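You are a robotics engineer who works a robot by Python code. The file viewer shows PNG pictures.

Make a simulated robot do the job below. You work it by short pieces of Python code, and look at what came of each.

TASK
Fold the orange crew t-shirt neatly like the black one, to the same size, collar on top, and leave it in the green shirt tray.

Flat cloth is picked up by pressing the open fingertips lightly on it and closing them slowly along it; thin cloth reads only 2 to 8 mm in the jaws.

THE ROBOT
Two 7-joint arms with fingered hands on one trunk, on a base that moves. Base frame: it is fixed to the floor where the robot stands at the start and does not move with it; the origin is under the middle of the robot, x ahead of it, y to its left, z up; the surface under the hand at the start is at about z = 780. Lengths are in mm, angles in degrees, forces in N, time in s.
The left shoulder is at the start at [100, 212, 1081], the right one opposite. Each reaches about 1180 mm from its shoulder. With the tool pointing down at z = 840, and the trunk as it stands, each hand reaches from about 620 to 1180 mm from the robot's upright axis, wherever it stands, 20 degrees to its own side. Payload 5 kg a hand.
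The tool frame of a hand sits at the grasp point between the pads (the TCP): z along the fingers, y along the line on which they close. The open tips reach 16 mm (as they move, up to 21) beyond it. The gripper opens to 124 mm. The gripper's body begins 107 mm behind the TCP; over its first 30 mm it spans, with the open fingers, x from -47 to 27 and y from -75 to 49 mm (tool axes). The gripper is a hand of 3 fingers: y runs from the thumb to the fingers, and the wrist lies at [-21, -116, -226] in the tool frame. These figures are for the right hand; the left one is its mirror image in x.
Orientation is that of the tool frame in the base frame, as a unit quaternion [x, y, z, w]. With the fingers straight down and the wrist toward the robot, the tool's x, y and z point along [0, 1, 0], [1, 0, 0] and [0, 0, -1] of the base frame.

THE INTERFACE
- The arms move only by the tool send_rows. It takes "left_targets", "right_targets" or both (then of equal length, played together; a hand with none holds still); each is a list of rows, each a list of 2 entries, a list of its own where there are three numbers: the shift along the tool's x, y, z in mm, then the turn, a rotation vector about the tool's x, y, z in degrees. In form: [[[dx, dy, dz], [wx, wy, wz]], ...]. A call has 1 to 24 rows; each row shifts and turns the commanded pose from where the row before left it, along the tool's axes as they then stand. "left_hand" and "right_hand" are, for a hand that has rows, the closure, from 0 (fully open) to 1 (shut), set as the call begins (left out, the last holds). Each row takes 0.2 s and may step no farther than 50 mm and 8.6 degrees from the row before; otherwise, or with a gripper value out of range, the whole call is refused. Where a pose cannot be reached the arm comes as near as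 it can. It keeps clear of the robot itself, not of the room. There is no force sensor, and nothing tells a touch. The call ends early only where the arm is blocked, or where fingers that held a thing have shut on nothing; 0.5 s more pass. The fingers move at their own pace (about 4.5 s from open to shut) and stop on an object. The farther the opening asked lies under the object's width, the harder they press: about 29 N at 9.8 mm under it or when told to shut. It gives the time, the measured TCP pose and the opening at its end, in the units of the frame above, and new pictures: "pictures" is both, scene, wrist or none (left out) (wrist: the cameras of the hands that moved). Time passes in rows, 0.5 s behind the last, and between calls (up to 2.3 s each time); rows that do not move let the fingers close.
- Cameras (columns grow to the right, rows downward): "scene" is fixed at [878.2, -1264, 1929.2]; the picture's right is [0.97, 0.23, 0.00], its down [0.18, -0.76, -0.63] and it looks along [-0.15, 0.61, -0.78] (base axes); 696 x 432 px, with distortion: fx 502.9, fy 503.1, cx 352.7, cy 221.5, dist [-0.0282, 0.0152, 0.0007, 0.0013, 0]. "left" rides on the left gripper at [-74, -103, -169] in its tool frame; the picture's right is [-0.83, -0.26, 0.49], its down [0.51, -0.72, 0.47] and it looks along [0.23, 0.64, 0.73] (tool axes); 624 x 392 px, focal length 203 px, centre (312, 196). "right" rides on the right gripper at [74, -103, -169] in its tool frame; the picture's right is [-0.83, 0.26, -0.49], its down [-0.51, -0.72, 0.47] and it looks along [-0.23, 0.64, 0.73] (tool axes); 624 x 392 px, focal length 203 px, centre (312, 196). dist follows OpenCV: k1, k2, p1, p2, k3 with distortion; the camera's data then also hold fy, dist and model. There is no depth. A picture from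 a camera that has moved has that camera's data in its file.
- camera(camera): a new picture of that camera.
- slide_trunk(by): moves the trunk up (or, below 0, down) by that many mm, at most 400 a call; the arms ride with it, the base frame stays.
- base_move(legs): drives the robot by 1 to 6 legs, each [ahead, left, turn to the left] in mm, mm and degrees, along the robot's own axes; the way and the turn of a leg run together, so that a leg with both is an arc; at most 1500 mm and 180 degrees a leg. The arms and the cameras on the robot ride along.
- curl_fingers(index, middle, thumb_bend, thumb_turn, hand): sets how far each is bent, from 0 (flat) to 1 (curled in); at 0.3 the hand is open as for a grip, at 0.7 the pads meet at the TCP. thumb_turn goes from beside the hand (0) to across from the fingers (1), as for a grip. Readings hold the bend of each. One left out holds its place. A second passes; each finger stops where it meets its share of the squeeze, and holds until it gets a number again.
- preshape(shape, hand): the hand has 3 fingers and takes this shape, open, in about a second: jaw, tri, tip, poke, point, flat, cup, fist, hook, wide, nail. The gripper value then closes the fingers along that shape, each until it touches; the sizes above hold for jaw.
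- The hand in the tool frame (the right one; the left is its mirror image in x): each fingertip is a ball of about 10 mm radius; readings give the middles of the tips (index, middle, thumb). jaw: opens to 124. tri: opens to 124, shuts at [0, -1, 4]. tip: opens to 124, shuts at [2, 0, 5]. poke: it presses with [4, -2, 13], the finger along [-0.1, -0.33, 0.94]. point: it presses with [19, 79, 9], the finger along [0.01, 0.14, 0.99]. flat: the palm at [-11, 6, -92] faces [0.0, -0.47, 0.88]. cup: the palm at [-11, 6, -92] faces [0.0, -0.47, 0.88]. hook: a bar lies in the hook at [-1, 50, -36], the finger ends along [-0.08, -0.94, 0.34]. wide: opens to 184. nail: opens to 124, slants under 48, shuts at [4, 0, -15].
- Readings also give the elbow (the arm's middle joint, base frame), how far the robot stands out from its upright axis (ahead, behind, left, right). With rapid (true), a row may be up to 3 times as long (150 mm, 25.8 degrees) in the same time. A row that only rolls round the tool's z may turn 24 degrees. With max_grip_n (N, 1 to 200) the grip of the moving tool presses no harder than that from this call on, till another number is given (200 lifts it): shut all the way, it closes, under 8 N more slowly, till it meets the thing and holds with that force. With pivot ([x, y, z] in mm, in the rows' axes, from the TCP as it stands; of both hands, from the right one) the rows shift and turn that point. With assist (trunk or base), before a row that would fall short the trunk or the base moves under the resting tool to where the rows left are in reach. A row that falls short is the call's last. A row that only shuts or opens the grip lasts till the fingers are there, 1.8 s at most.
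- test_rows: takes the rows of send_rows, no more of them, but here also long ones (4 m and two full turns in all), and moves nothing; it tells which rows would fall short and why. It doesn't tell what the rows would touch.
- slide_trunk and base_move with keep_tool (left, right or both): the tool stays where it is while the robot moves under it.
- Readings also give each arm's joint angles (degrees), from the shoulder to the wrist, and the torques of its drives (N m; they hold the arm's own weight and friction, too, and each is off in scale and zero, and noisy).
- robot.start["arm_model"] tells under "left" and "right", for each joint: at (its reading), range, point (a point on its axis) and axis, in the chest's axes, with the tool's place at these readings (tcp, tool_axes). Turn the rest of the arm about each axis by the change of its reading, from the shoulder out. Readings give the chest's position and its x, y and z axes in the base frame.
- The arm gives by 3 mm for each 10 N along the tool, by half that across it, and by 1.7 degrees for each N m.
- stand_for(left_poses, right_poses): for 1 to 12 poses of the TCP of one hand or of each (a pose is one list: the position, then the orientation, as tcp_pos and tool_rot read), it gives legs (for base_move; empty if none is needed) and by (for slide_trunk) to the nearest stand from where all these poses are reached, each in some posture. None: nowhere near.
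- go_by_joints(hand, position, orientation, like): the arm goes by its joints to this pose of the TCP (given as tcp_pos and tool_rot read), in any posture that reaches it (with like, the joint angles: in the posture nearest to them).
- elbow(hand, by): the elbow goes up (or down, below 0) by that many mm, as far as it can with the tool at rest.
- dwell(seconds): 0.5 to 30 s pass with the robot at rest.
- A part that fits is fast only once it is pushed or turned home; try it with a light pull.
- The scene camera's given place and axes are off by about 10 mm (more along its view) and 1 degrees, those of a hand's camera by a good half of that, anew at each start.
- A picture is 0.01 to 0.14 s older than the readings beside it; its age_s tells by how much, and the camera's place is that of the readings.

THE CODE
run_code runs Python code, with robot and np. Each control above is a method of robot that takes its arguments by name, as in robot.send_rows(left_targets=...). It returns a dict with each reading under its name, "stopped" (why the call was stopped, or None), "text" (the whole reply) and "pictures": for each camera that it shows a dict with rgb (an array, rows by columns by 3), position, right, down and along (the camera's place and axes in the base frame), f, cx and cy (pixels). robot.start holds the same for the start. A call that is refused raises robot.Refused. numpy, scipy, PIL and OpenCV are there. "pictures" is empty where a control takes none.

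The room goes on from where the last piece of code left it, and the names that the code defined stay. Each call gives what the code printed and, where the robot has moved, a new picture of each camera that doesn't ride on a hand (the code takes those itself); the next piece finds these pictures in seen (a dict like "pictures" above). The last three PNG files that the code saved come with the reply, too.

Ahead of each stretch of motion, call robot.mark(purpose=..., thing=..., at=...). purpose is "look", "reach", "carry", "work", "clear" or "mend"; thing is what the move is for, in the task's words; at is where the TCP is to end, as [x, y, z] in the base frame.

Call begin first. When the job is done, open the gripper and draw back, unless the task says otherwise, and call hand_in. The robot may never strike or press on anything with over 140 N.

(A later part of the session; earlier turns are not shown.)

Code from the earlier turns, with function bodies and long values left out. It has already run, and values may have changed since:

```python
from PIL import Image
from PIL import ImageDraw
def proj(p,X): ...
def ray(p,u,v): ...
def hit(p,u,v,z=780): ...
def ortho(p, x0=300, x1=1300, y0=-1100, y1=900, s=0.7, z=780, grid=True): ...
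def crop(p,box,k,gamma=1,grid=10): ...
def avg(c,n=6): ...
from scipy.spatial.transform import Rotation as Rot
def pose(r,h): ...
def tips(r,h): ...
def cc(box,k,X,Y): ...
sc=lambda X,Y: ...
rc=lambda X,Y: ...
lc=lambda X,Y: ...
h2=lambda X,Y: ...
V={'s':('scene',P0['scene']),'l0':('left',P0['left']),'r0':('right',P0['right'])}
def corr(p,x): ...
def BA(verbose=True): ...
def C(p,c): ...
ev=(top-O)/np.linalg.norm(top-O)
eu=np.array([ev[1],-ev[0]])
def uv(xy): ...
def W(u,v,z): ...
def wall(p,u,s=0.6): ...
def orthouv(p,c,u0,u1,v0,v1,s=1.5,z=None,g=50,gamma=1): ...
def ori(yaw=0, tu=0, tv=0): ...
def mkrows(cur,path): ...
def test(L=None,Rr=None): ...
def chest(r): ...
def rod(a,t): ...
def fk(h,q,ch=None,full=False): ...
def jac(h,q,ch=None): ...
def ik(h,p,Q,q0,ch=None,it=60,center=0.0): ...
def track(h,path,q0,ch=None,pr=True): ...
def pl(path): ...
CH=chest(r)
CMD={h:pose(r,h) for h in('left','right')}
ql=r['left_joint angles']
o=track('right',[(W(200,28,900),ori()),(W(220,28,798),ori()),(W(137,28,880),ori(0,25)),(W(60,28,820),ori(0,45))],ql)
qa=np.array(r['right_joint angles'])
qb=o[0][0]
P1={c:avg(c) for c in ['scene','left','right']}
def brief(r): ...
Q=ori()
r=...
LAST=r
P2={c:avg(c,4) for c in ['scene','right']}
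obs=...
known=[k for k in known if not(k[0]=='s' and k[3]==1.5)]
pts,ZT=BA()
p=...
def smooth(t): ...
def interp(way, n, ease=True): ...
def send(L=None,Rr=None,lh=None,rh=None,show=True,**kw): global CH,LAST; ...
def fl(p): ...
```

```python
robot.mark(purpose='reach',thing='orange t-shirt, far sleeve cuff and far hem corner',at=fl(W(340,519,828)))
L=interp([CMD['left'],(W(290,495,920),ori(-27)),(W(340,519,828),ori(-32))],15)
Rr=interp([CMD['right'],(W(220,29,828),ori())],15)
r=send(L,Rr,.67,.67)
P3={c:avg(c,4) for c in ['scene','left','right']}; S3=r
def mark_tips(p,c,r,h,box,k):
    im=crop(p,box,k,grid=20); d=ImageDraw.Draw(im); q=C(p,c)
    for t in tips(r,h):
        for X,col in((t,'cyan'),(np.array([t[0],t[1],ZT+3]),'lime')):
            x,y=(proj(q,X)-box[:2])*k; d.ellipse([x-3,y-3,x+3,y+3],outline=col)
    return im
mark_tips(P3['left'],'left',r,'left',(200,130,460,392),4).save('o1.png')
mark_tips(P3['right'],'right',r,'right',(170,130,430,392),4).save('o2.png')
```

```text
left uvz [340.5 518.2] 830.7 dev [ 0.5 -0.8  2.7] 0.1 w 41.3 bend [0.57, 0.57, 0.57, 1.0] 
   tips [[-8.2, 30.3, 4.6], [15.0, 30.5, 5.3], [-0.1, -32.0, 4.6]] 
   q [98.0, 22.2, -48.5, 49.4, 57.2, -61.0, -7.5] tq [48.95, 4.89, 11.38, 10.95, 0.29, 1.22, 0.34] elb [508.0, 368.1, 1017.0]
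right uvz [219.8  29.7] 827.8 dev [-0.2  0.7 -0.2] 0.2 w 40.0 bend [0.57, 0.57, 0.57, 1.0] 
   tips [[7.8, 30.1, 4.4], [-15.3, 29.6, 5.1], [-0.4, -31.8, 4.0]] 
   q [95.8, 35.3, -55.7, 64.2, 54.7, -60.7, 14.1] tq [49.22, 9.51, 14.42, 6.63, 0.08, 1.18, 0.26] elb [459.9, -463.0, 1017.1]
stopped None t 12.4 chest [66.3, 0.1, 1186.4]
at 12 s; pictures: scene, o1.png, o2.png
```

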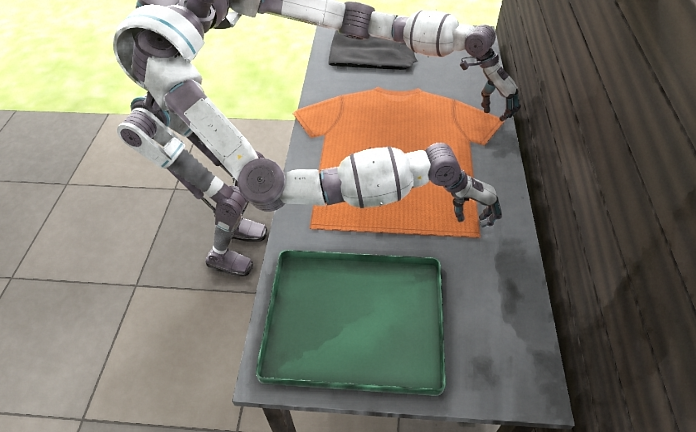

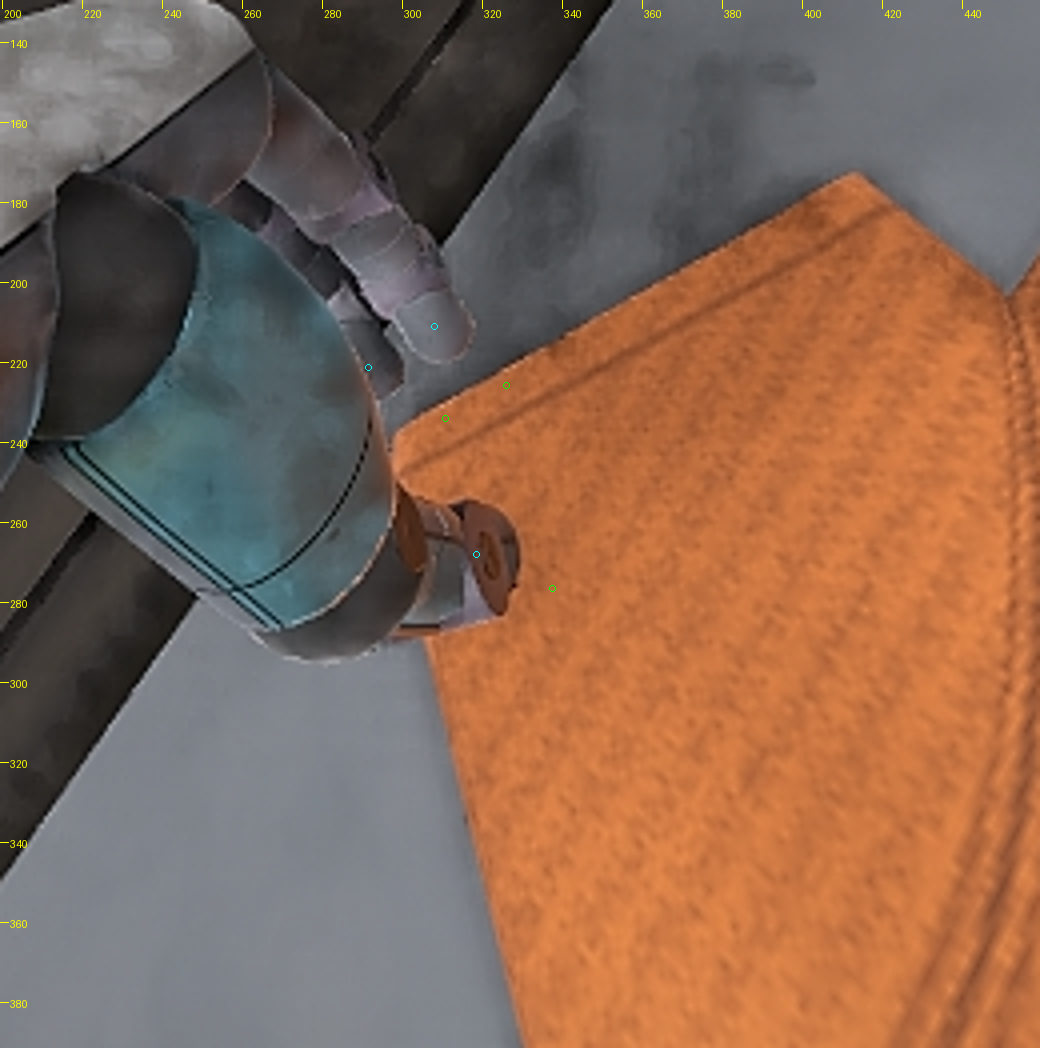

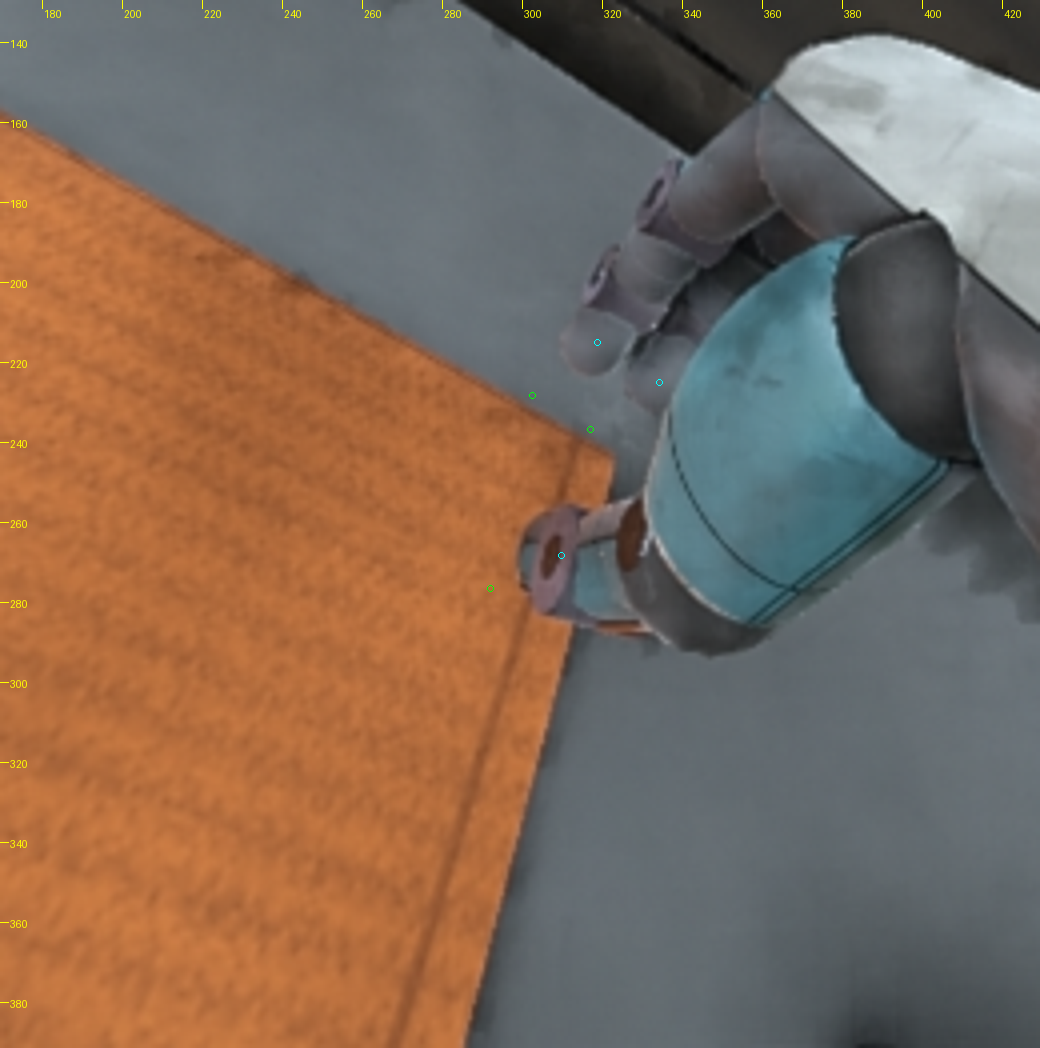

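```python
V['l3']=('left',P3['left']); V['r3']=('right',P3['right'])
l3=lambda X,Y:cc((200,130),4,X,Y); r3=lambda X,Y:cc((170,130),4,X,Y)
obs+=[('l3','slbF',l3(856,171)),('l3','pitF',l3(1010,296)),('l3','tipF',l3(392,433)),('r3','hemF',r3(615,456))]
known+=[('l3',tips(S3,'left')[0],l3(437,326),1.),('r3',tips(S3,'right')[0],r3(594,342),1.)]
pts,ZT=BA()
for n,p in pts.items(): print(n,uv(p).round(0),end='; ')
crop(P3['left'],(0,0,624,392),2,grid=50).save('o1.png')
crop(P3['right'],(0,0,624,392),2,grid=50).save('o2.png')
crop(P3['scene'],(420,60,540,250),6).save('o3.png')
for h in('left','right'): print(h,proj(C(P3['scene'],'scene'),tips(S3,h)))
```

```text
cost 48.24231070029488 table 781.2728206864938 1.7418846009478368
{'scene': array([-8.01, -0.48,  8.99,  0.59,  0.11,  0.57]), 'left': array([-0.76,  4.4 ,  0.76,  0.27,  0.48,  0.18]), 'right': array([ 3.82, -1.21, -9.45,  0.73, -1.44,  0.27])}
TFL [1015.6  878.5] [3.6 5.5]
TFR [1259.4 -802.2] [3.8 2.7]
TNL [246.3 750.3] [5.1 9.5]
TNR [ 504.4 -919.3] [2.2 2.9]
colF [750.6 349.3] [2.1 2.3]
colN [599.2 324.2] [3.4 5.4]
hemF [1022.5 -319.3] [1.7 1.2]
hemN [ 539.6 -396.6] [1.7 1.4]
pitF [964.9  88.5] [1.5 1. ]
pitN [474.3  12.1] [3.2 4.4]
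shF [889.4 310.8] [3.1 4.8]
shN [479.  244.5] [3.5 5.4]
slbF [1013.4   76.8] [1.5 1. ]
slbN [431.7 -11.5] [3.3 4.5]
stain [ 829.2 -259.8] [2.9 2.6]
tipF [1077.1  222.9] [1.7 1.2]
tipN [329.6 103.9] [3.8 5.2]
[ 0.7  0.3 -0.6 -0.8  0.6 -0.8 -0.6  0.7  1.   0.4 -0.2  0.2 -0.  -0.
 -0.  -0.   0.  -0.   0.  -0.   0.1 -0.5  0.  -0.   0.  -0.  -2.7  0.3
 -0.2  0.4 -1.  -0.1 -1.7  0.6 -0.9 -0.7  0.6 -0.2 -0.  -1.   0.3 -1.2
 -0.2  0.1 -0.2  0.1  0.2 -0.3  0.  -0.  -0.2 -0.2  0.2 -0.5  1.1  0.5
 -1.2 -1.   1.8 -0.1  0.8 -0.4  1.2  0.5  1.1 -1.7  0.  -0.5 -0.1  1.1
  0.4  0.2  0.5  2.7  0.4 -1.   0.8  1.3  1.7 -0.4  0.5 -1.2  0.5 -0.3
 -2.5  2.  -1.1 -0.6 -1.1 -1.  -1.4  0.7 -1.   1.  -1.3 -1.2 -0.9  0.6
 -1.  -0.1  0.7  0.8  0.2  0.8 -0.2  1.1  0.2  0.5  1.   0.4  1.  -0.3
 -1.9  1.5 -2.9  0.5  0.2]
TFL [ 422. 1187.]; TFR [ 405. -511.]; TNL [-357. 1178.]; TNR [-359. -511.]; colF [ 79. 704.]; colN [-74. 703.]; hemF [245.   2.]; hemN [-244.   -0.]; pitF [251. 414.]; pitN [-246.  414.]; shF [210. 645.]; shN [-205.  643.]; slbF [297. 395.]; slbN [-291.  397.]; stain [63. 91.]; tipF [382. 529.]; tipN [-375.  527.]; left [[503.4951985  117.97273734]
 [506.39602966 114.68404733]
 [487.96077692 110.10384534]]
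right [[483.20476824 219.33582643]
 [483.74185346 225.77294723]
 [461.55076575 220.29080224]]
at 12 s; pictures: o1.png, o2.png, o3.png
```

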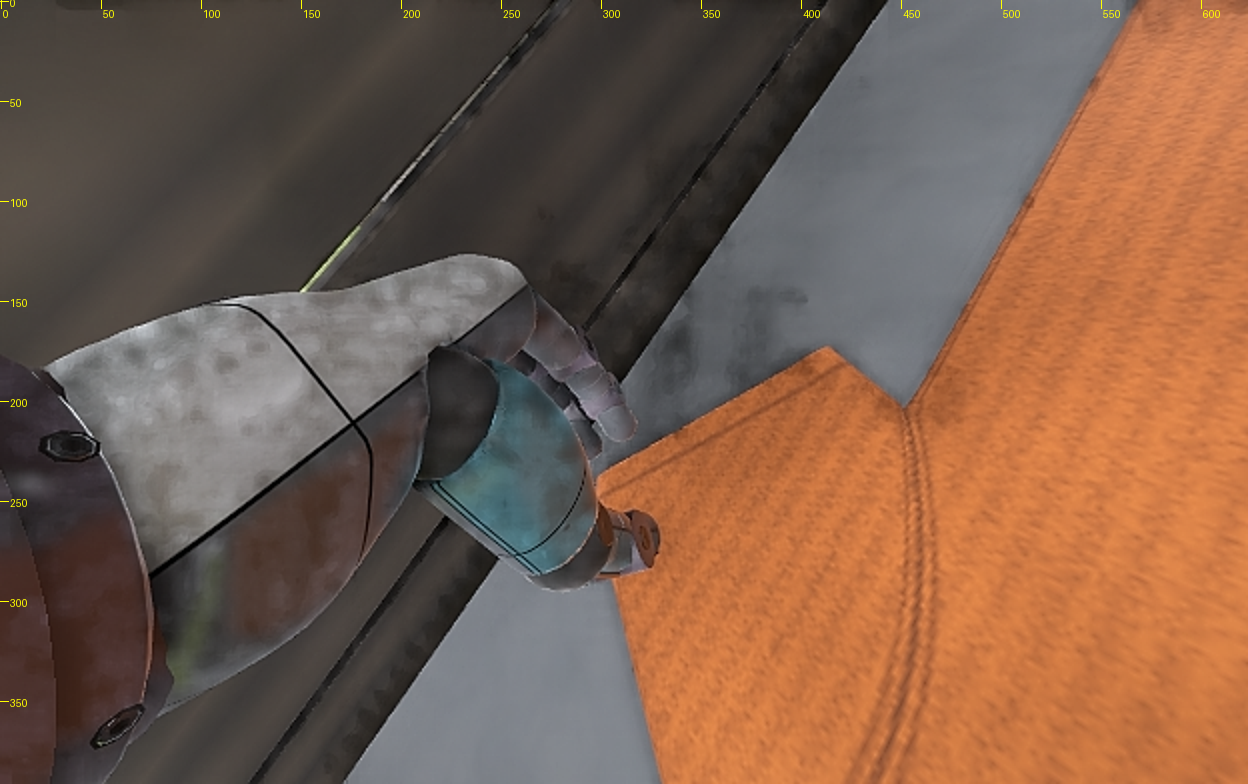

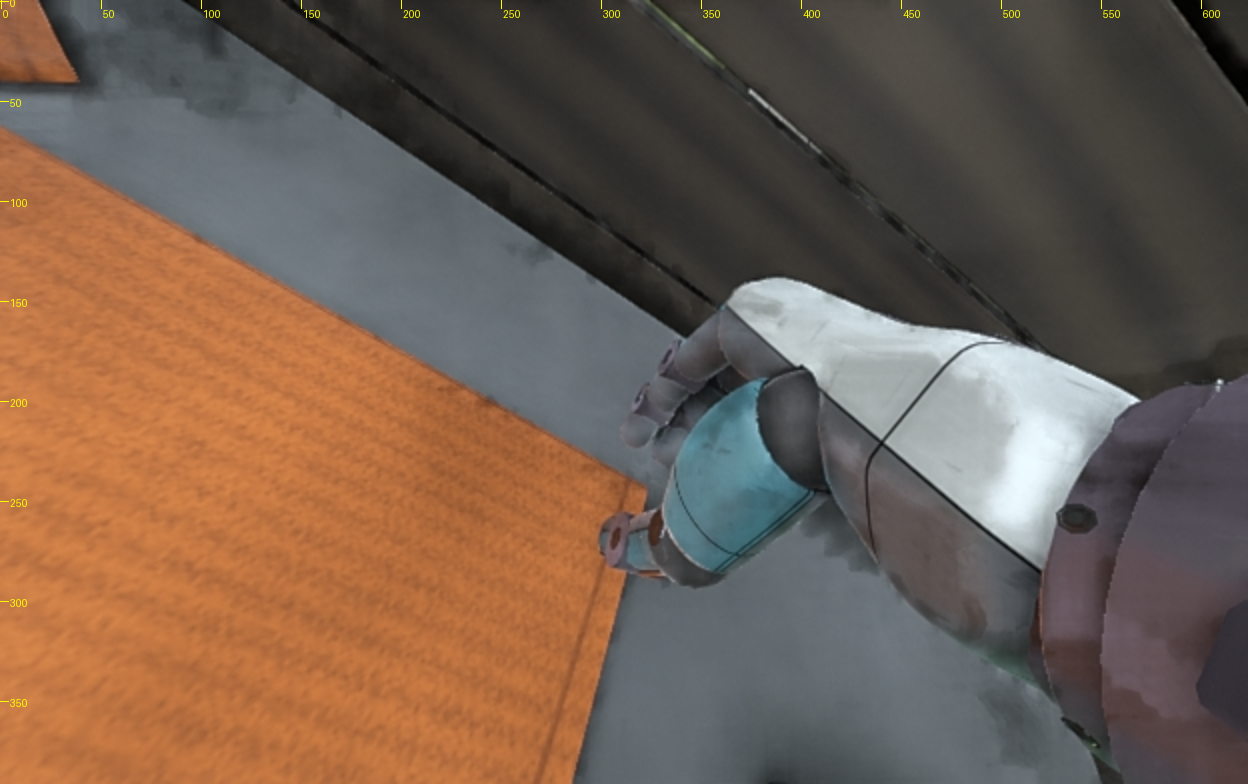

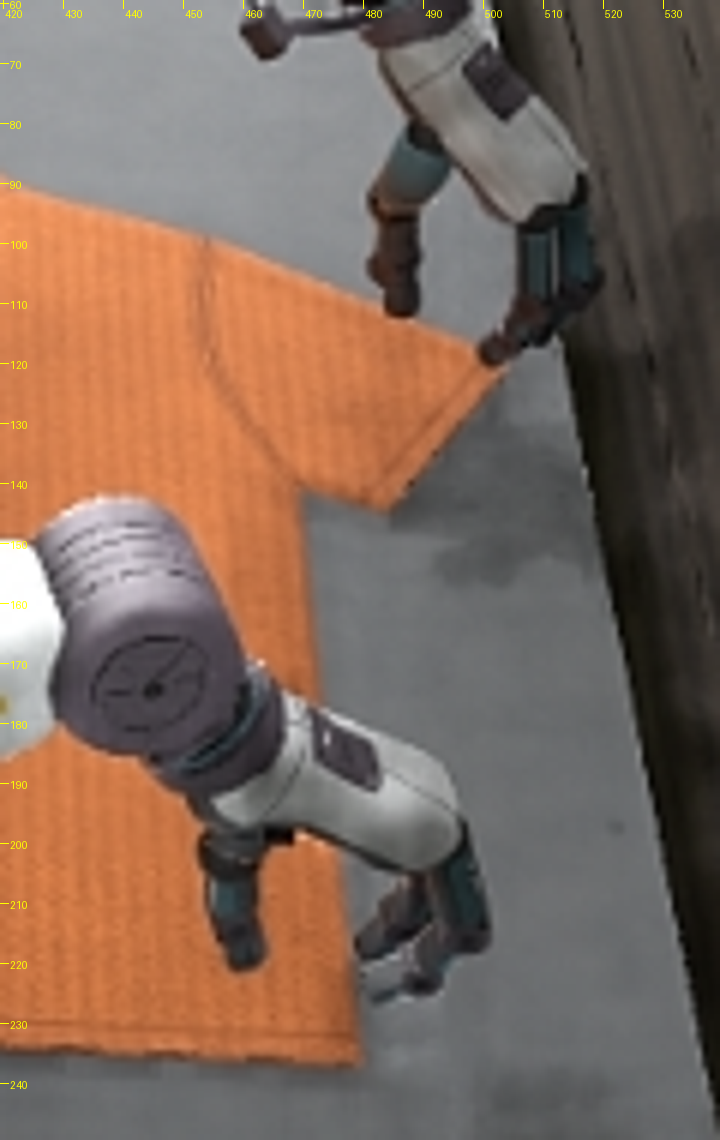

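```python
L=interp([CMD['left'],(W(345,516,799),ori(-32))],5)
Rr=interp([CMD['right'],(W(221,29,799),ori())],5)
r=send(L,Rr)
```

```text
left uvz [345.6 515.4] 801.9 dev [ 0.6 -0.6  2.9] 0.2 w 41.3 bend [0.57, 0.57, 0.57, 1.0] 
   tips [[-8.2, 30.3, 4.6], [15.0, 30.5, 5.3], [-0.1, -32.0, 4.6]] 
   q [97.3, 20.6, -48.3, 45.7, 57.0, -58.4, -9.6] tq [48.2, 4.79, 10.21, 11.57, 0.23, 1.15, 0.34] elb [510.0, 354.9, 1010.0]
right uvz [220.1  29.1] 799.5 dev [-0.9  0.1  0.5] 0.2 w 40.0 bend [0.57, 0.57, 0.57, 1.0] 
   tips [[7.8, 30.1, 4.4], [-15.3, 29.6, 5.1], [-0.4, -31.8, 4.0]] 
   q [94.2, 34.5, -55.6, 62.7, 54.0, -58.6, 13.6] tq [48.1, 9.36, 13.71, 6.78, 0.04, 1.13, 0.24] elb [457.8, -457.9, 1004.9]
stopped None t 13.9 chest [66.1, 0.1, 1186.5]
at 14 s; pictures: scene
```

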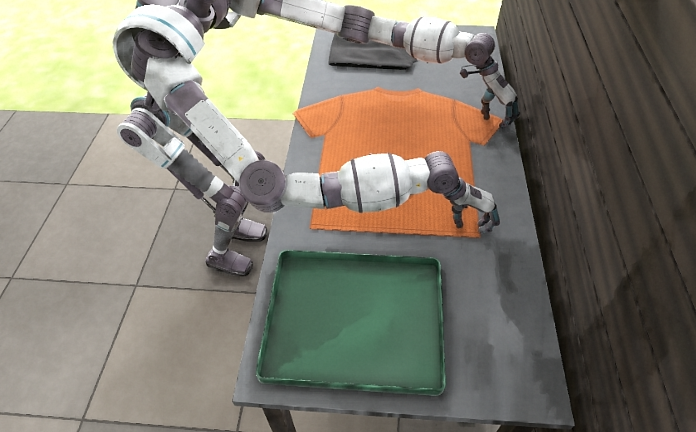

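```python
CMD['left']=(CMD['left'][0]+np.array([0.6,-0.6,2.6]),CMD['left'][1])
L=interp([CMD['left'],(W(345.5,515.5,795),ori(-32))],2)
Rr=interp([CMD['right'],(W(221,29,795),ori())],2)
r=send(L,Rr)
```

```text
left uvz [345.8 515.2] 801.4 dev [ 0.3 -0.3  6.4] 0.2 w 39.9 bend [0.57, 0.57, 0.58, 1.0] 
   tips [[-8.2, 30.3, 4.6], [15.0, 30.5, 5.3], [0.5, -31.5, 3.4]] 
   q [97.5, 20.2, -48.3, 44.8, 57.1, -58.5, -9.9] tq [41.21, 3.68, 7.08, 7.73, 0.1, 0.4, 0.18] elb [511.9, 352.0, 1010.8]
right uvz [220.8  29.4] 795.9 dev [-0.2  0.4  0.9] 0.2 w 40.0 bend [0.57, 0.57, 0.57, 1.0] 
   tips [[7.8, 30.1, 4.4], [-15.3, 29.6, 5.1], [-0.4, -31.8, 4.0]] 
   q [94.0, 34.2, -55.6, 62.1, 53.9, -58.2, 13.3] tq [49.03, 9.01, 13.43, 6.92, 0.03, 1.27, 0.3] elb [459.1, -456.1, 1004.0]
stopped None t 15.5 chest [64.8, -0.2, 1186.5]
at 16 s; pictures: scene
```

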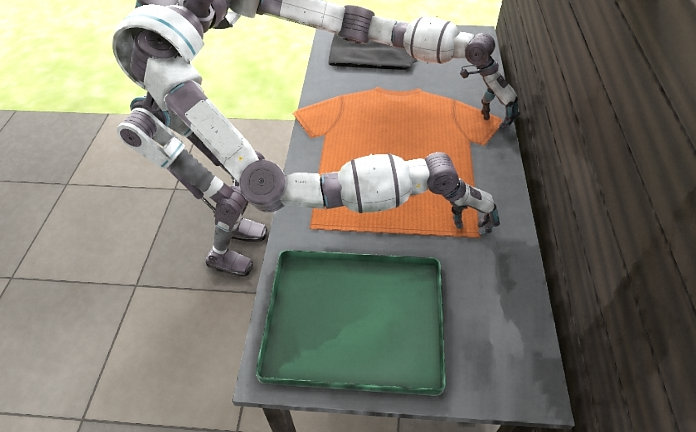

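```python
Rr=interp([CMD['right'],(W(221,29,790.5),ori())],2)
r=send(None,Rr)
def wr(r=None,names=('o1.png',),n=3,k=4):
    r=r or LAST; ps={c:avg(c,n) for c in('left','right')}
    a=crop(ps['left'],(230,150,410,330),k,grid=20); b=crop(ps['right'],(220,150,400,330),k,grid=20)
    Image.fromarray(np.hstack([a,b])).save(names[0]); return ps
ps=wr()
```

```text
left uvz [345.5 515.5] 800.9 dev [-0.   0.   5.9] 0.2 w 42.6 bend [0.57, 0.57, 0.56, 1.0] 
   tips [[-8.2, 30.3, 4.6], [15.0, 30.5, 5.3], [0.1, -32.0, 2.6]] 
   q [97.4, 20.2, -48.3, 45.0, 57.0, -58.4, -9.9] tq [41.32, 4.22, 7.84, 8.86, 0.23, 0.61, 0.3] elb [510.8, 352.0, 1011.0]
right uvz [221.   29.7] 791.5 dev [-0.   0.7  1. ] 0.2 w 40.2 bend [0.57, 0.57, 0.57, 1.0] 
   tips [[7.8, 30.1, 4.4], [-15.3, 29.6, 5.1], [-0.4, -31.8, 4.0]] 
   q [93.8, 34.1, -55.6, 61.9, 53.9, -57.9, 13.2] tq [48.87, 8.77, 14.1, 6.44, 0.05, 1.35, 0.25] elb [457.9, -454.9, 1001.9]
stopped None t 16.3 chest [64.9, -0.1, 1186.5]
at 16 s; pictures: scene, o1.png
```

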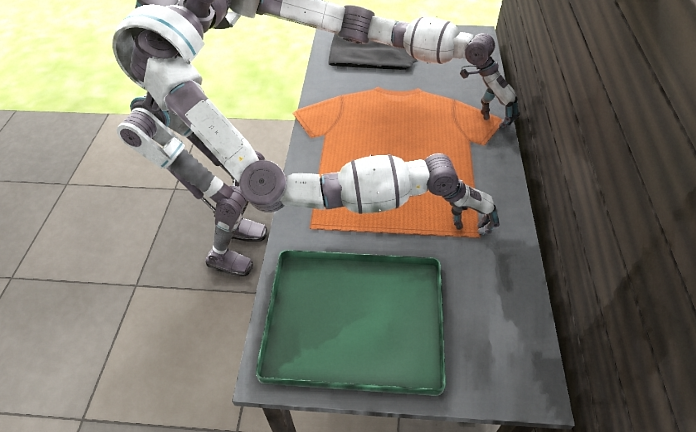

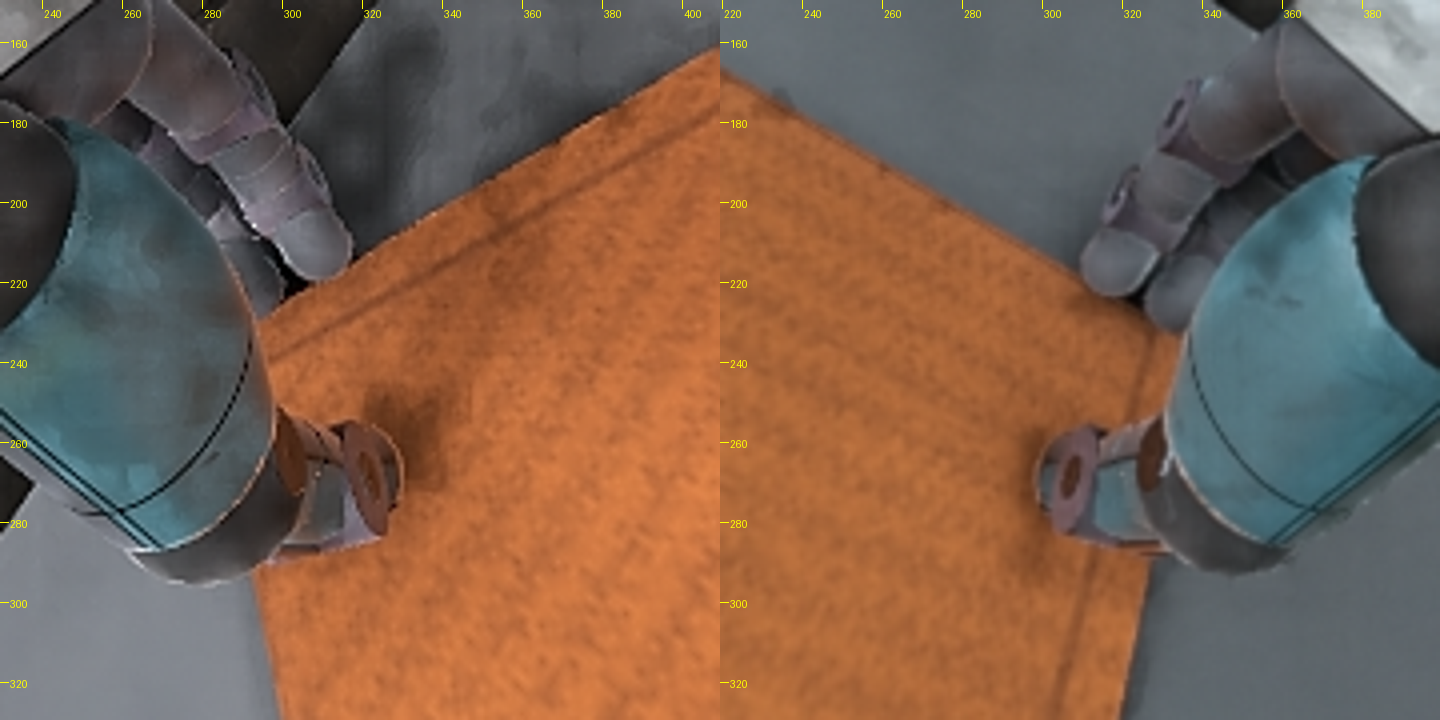

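```python
Rr=interp([CMD['right'],(W(222,29,785.5),ori())],2)
r=send(None,Rr)
ps=wr()
```

```text
left uvz [344.8 516. ] 800.9 dev [-0.7  0.5  5.9] 0.2 w 41.9 bend [0.57, 0.57, 0.56, 1.0] 
   tips [[-7.7, 29.6, 5.3], [15.0, 30.5, 5.3], [-0.6, -32.0, 3.1]] 
   q [97.4, 20.2, -48.3, 44.9, 57.0, -58.4, -9.9] tq [42.36, 3.83, 7.76, 8.65, 0.18, 0.39, 0.32] elb [510.8, 352.0, 1011.0]
right uvz [222.1  29.9] 790.5 dev [0.1 0.9 5. ] 0.4 w 41.0 bend [0.57, 0.57, 0.57, 1.0] 
   tips [[7.8, 30.1, 4.4], [-15.3, 29.6, 5.1], [-0.3, -31.5, 4.1]] 
   q [93.9, 33.7, -55.5, 61.1, 54.0, -57.9, 12.9] tq [43.62, 8.57, 10.37, 4.47, -0.1, 0.81, 0.04] elb [460.0, -452.0, 1001.9]
stopped None t 17.1 chest [64.0, 0.4, 1186.5]
at 17 s; pictures: scene, o1.png
```

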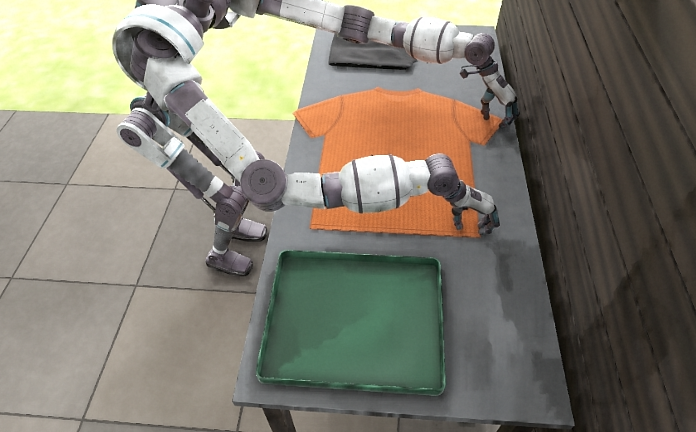

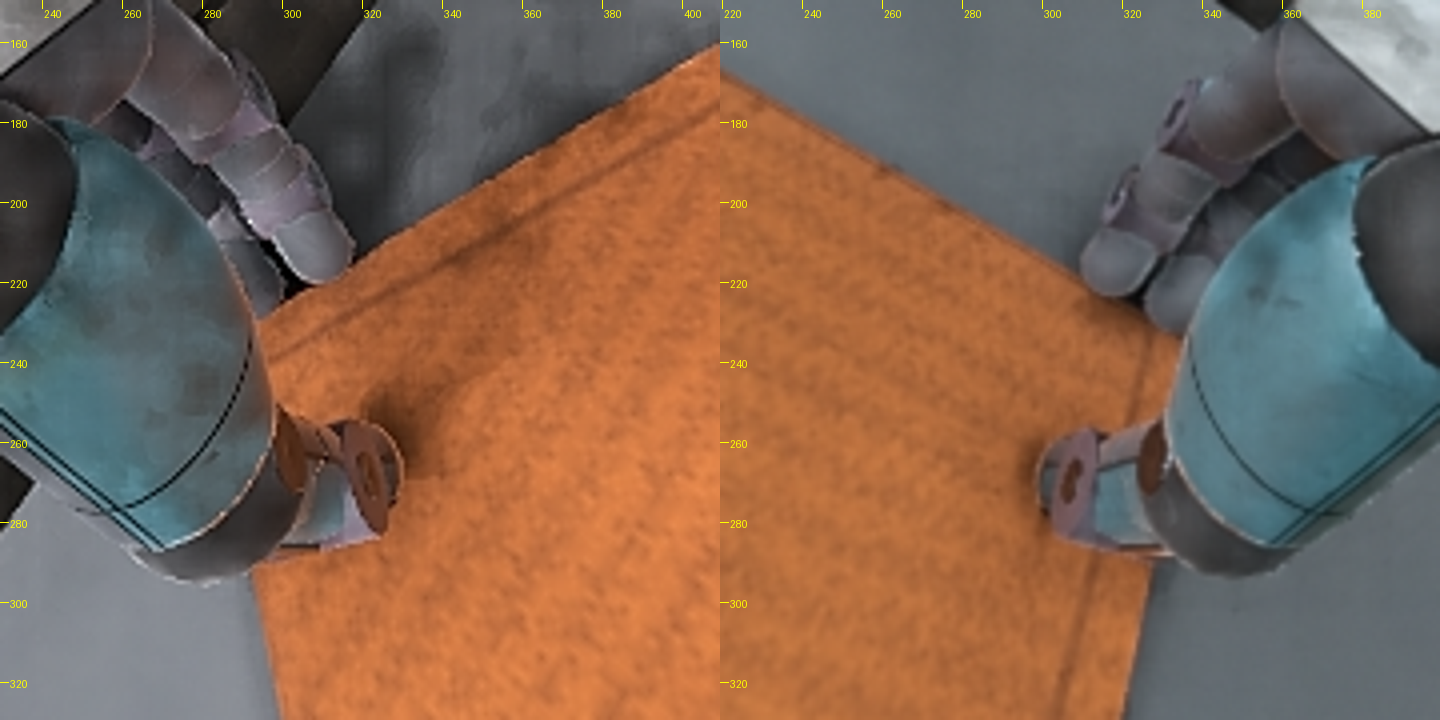

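```python
robot.mark(purpose='work',thing='orange t-shirt: pinch far sleeve and far hem corner',at=fl(W(332,524,797)))
def closing(h,dy,n=10,m=7,tilt=0,dz=0):
    p,Q=CMD[h]; y=Q.apply([0,1,0]); y[2]=0; y/=np.linalg.norm(y); out=[]
    for i in range(1,n+1):
        t=min(1,i/m); out.append((p+y*dy*t+np.array([0,0,dz*t]),Q*Rot.from_rotvec([np.radians(tilt*min(1,i/2)),0,0])))
    return out
L=closing('left',-15,tilt=2); Rr=closing('right',-15,tilt=2)
print(L[-1][1].apply([0,30,0]))
r=send(L,Rr,1,1)
ps=wr()
```

```text
[ 27.56637353 -11.78977834  -1.0469849 ]
left uvz [332.8 523.3] 801.5 dev [ 0.  -0.2  6.5] 0.6 w 0.0 bend [0.7, 0.71, 0.7, 1.0] 
   tips [[-7.4, 6.6, 5.6], [15.2, 0.7, 4.1], [0.2, -12.9, 3.9]] 
   q [96.5, 21.7, -48.3, 48.1, 56.7, -60.6, -8.3] tq [40.97, 5.16, 7.49, 8.36, -0.07, 0.39, 0.2] elb [505.0, 364.2, 1006.0]
right uvz [207.4  29.9] 790.5 dev [0.4 0.9 5. ] 0.3 w 0.0 bend [0.7, 0.71, 0.7, 1.0] 
   tips [[10.3, 3.3, 4.1], [-15.4, 2.6, 4.4], [0.3, -13.9, 4.8]] 
   q [93.6, 34.8, -55.5, 63.1, 54.6, -60.2, 13.0] tq [42.16, 9.7, 11.42, 4.92, -0.19, 0.65, 0.15] elb [455.0, -460.0, 1002.1]
stopped None t 19.5 chest [63.9, 0.2, 1186.5]
at 20 s; pictures: scene, o1.png
```

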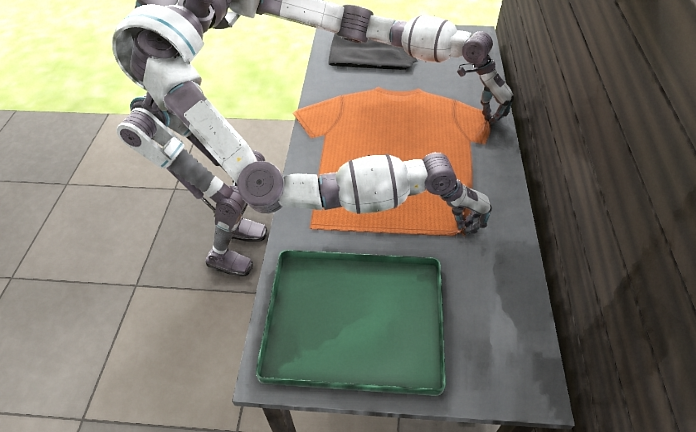

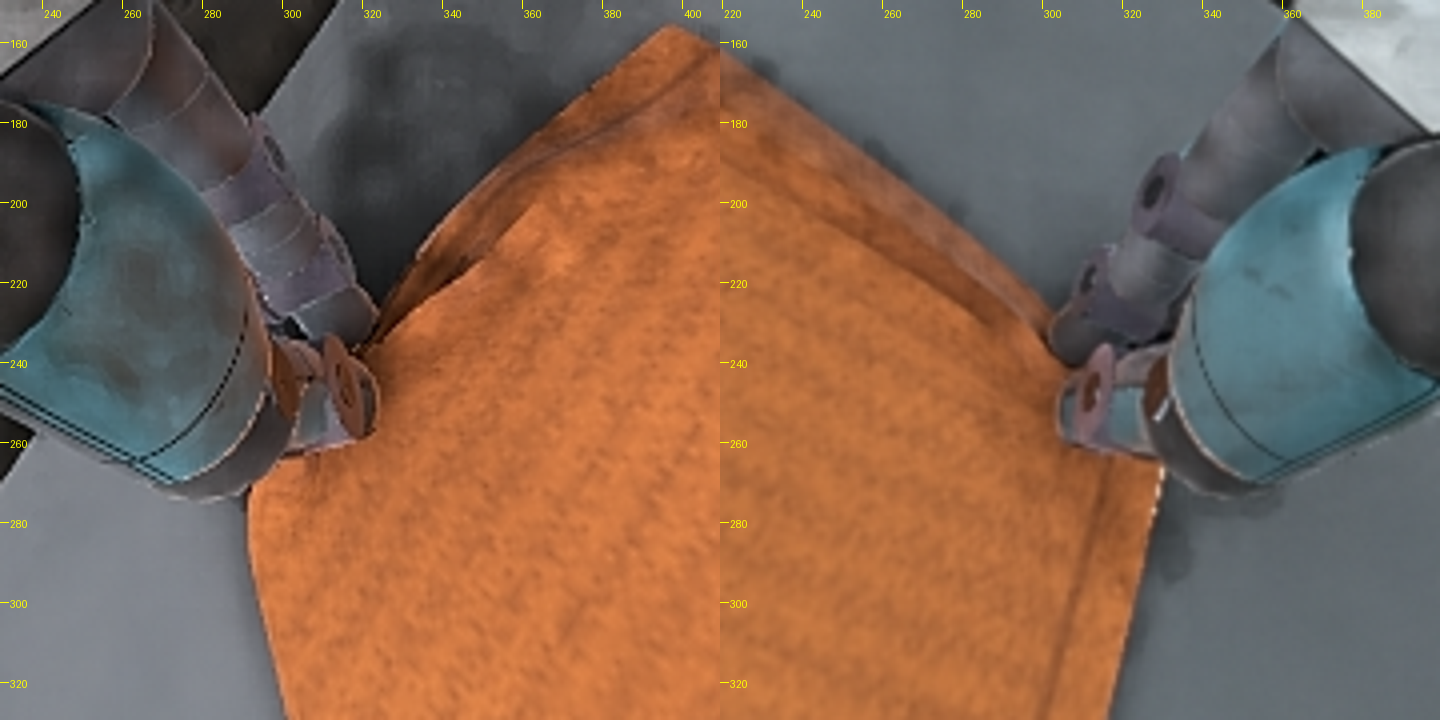

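```python
robot.mark(purpose='work',thing='orange t-shirt: fold the far side in',at=fl(W(-52,524,815)))
def arcL(a):
    t=np.radians(a); return (W(140+193*np.cos(t),523,801+170*np.sin(t)*(1 if a<90 else 1)+12*a/180),ori(-32,40*smooth(a/180))*Rot.from_rotvec([np.radians(2*(1-a/180)),0,0]))
def arcR(a):
    t=np.radians(a); return (W(141+66*np.cos(t),29,790+58*np.sin(t)+14*a/180),ori(0,40*smooth(a/180))*Rot.from_rotvec([np.radians(2*(1-a/180)),0,0]))
A=[3,8,15,23,30,35]
r=send([arcL(a) for a in A],[arcR(a) for a in A])
ps=wr()
crop(avg('scene',3),(380,40,560,260),5).save('o2.png')
```

```text
left uvz [298.1 522.4] 900.6 dev [-0.  -0.6 -0.2] 0.3 w 0.0 bend [0.69, 0.72, 0.7, 1.0] 
   tips [[-8.2, 6.7, 5.3], [16.4, 1.0, 4.2], [0.1, -12.6, 4.6]] 
   q [97.0, 29.0, -48.1, 67.1, 54.5, -67.3, 1.7] tq [46.95, 5.57, 14.76, 9.67, 0.07, 1.17, 0.29] elb [486.0, 420.1, 1017.9]
right uvz [195.8  29.7] 825.3 dev [ 0.7  0.7 -0.7] 0.4 w 0.0 bend [0.7, 0.71, 0.7, 1.0] 
   tips [[10.3, 3.3, 4.1], [-14.9, 1.4, 3.6], [0.3, -13.9, 4.8]] 
   q [93.0, 39.2, -55.1, 71.6, 53.3, -59.5, 17.7] tq [47.52, 10.75, 15.78, 6.19, -0.09, 1.21, 0.28] elb [435.1, -491.0, 1007.1]
stopped None t 22.0 chest [66.3, -0.0, 1185.7]
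at 22 s; pictures: scene, o1.png, o2.png
```

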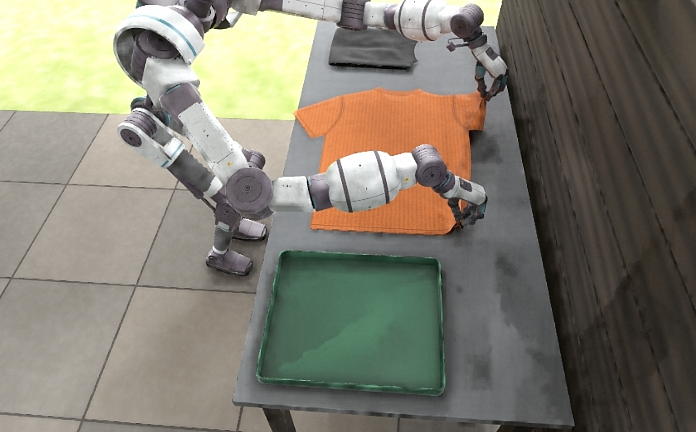

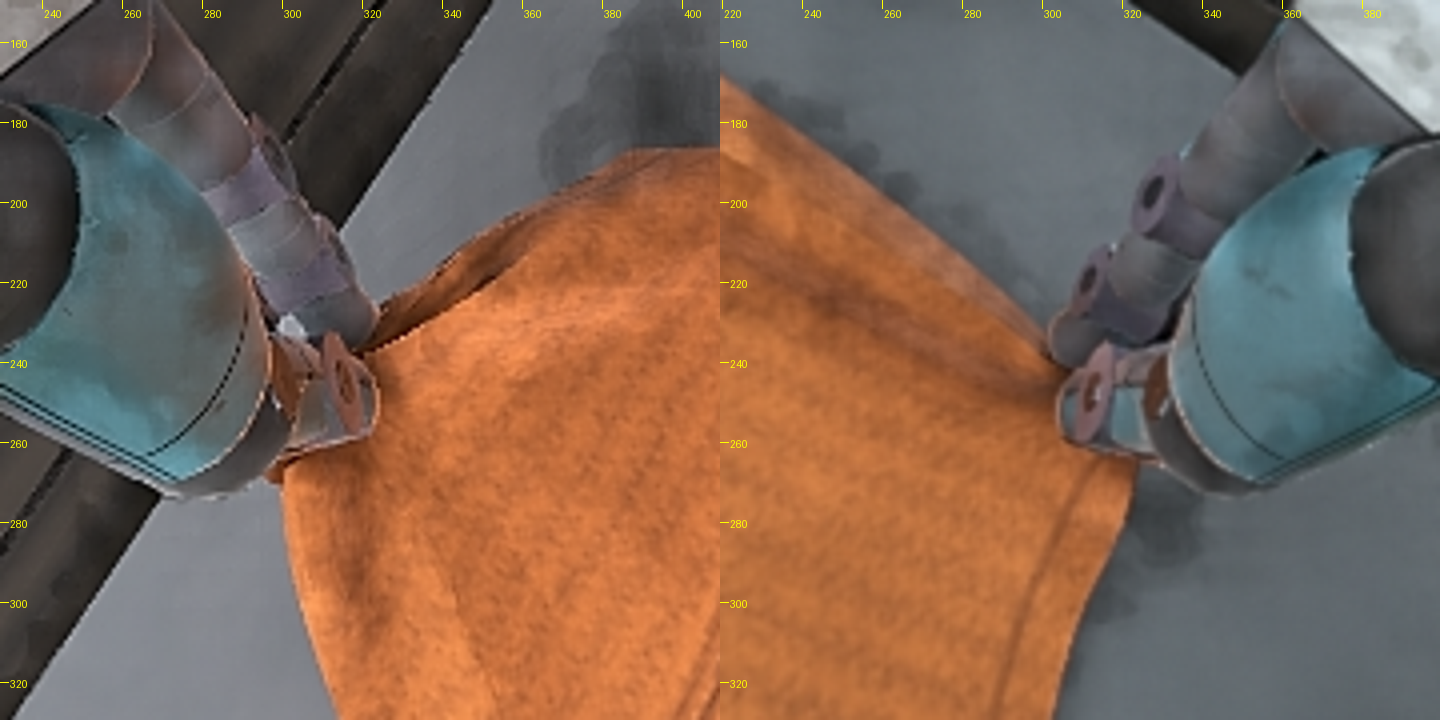

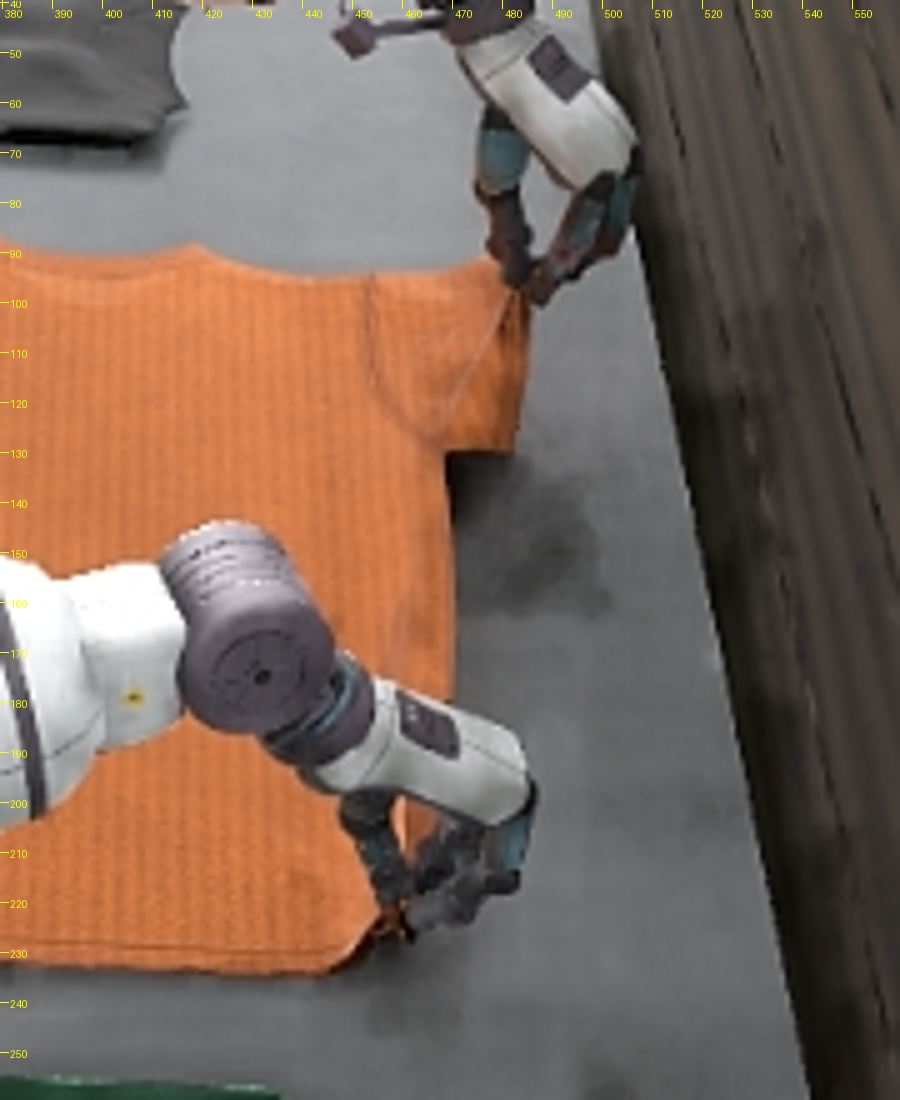

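```python
A=[41,49,58,68,78,88,98,108,118,128,137,145,151,155]
L=[arcL(a) for a in A]; Rr=[arcR(a) for a in A]
t=test(L,Rr)
if 'short' not in t['text']:
    r=send(L,Rr)
    ps={c:avg(c,3) for c in('scene','left','right')}
    crop(ps['scene'],(280,20,540,260),4).save('o1.png')
    crop(ps['left'],(0,0,624,392),2,grid=50).save('o2.png');crop(ps['right'],(0,0,624,392),2,grid=50).save('o3.png')
```

```text
every row is in reach
left fingertips at the last pose, as now bent (base frame): [[673.0, 143.0, 877.0], [674.0, 167.0, 884.0], [659.0, 158.0, 872.0]]
right fingertips at the last pose, as now bent (base frame): [[860.0, -307.0, 824.0], [863.0, -332.0, 824.0], [849.0, -319.0, 814.0]]
left uvz [-35.1 523.1] 881.0 dev [-0.2  0.1 -2.2] 0.2 w 0.0 bend [0.69, 0.72, 0.7, 1.0] 
   tips [[-8.2, 6.7, 5.3], [16.4, 1.0, 4.2], [0.1, -12.6, 4.6]] 
   q [60.0, 54.3, -48.4, 137.3, -2.6, -63.5, 43.9] tq [22.51, 15.92, 14.41, 10.11, -1.17, 0.67, 0.41] elb [248.0, 585.2, 922.9]
right uvz [80.7 29.1] 826.8 dev [-0.4  0.1  0.2] 0.3 w 0.0 bend [0.7, 0.71, 0.7, 1.0] 
   tips [[8.8, 3.7, 5.2], [-15.1, 3.2, 4.1], [0.2, -12.0, 3.9]] 
   q [58.6, 54.2, -36.4, 104.3, 9.1, -30.3, 52.1] tq [30.17, 21.66, 16.35, 7.67, -0.45, 1.07, 0.36] elb [245.0, -587.1, 924.2]
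stopped None t 25.5 chest [66.1, 0.1, 1186.0]
at 27 s; pictures: scene, o1.png, o2.png, o3.png
```

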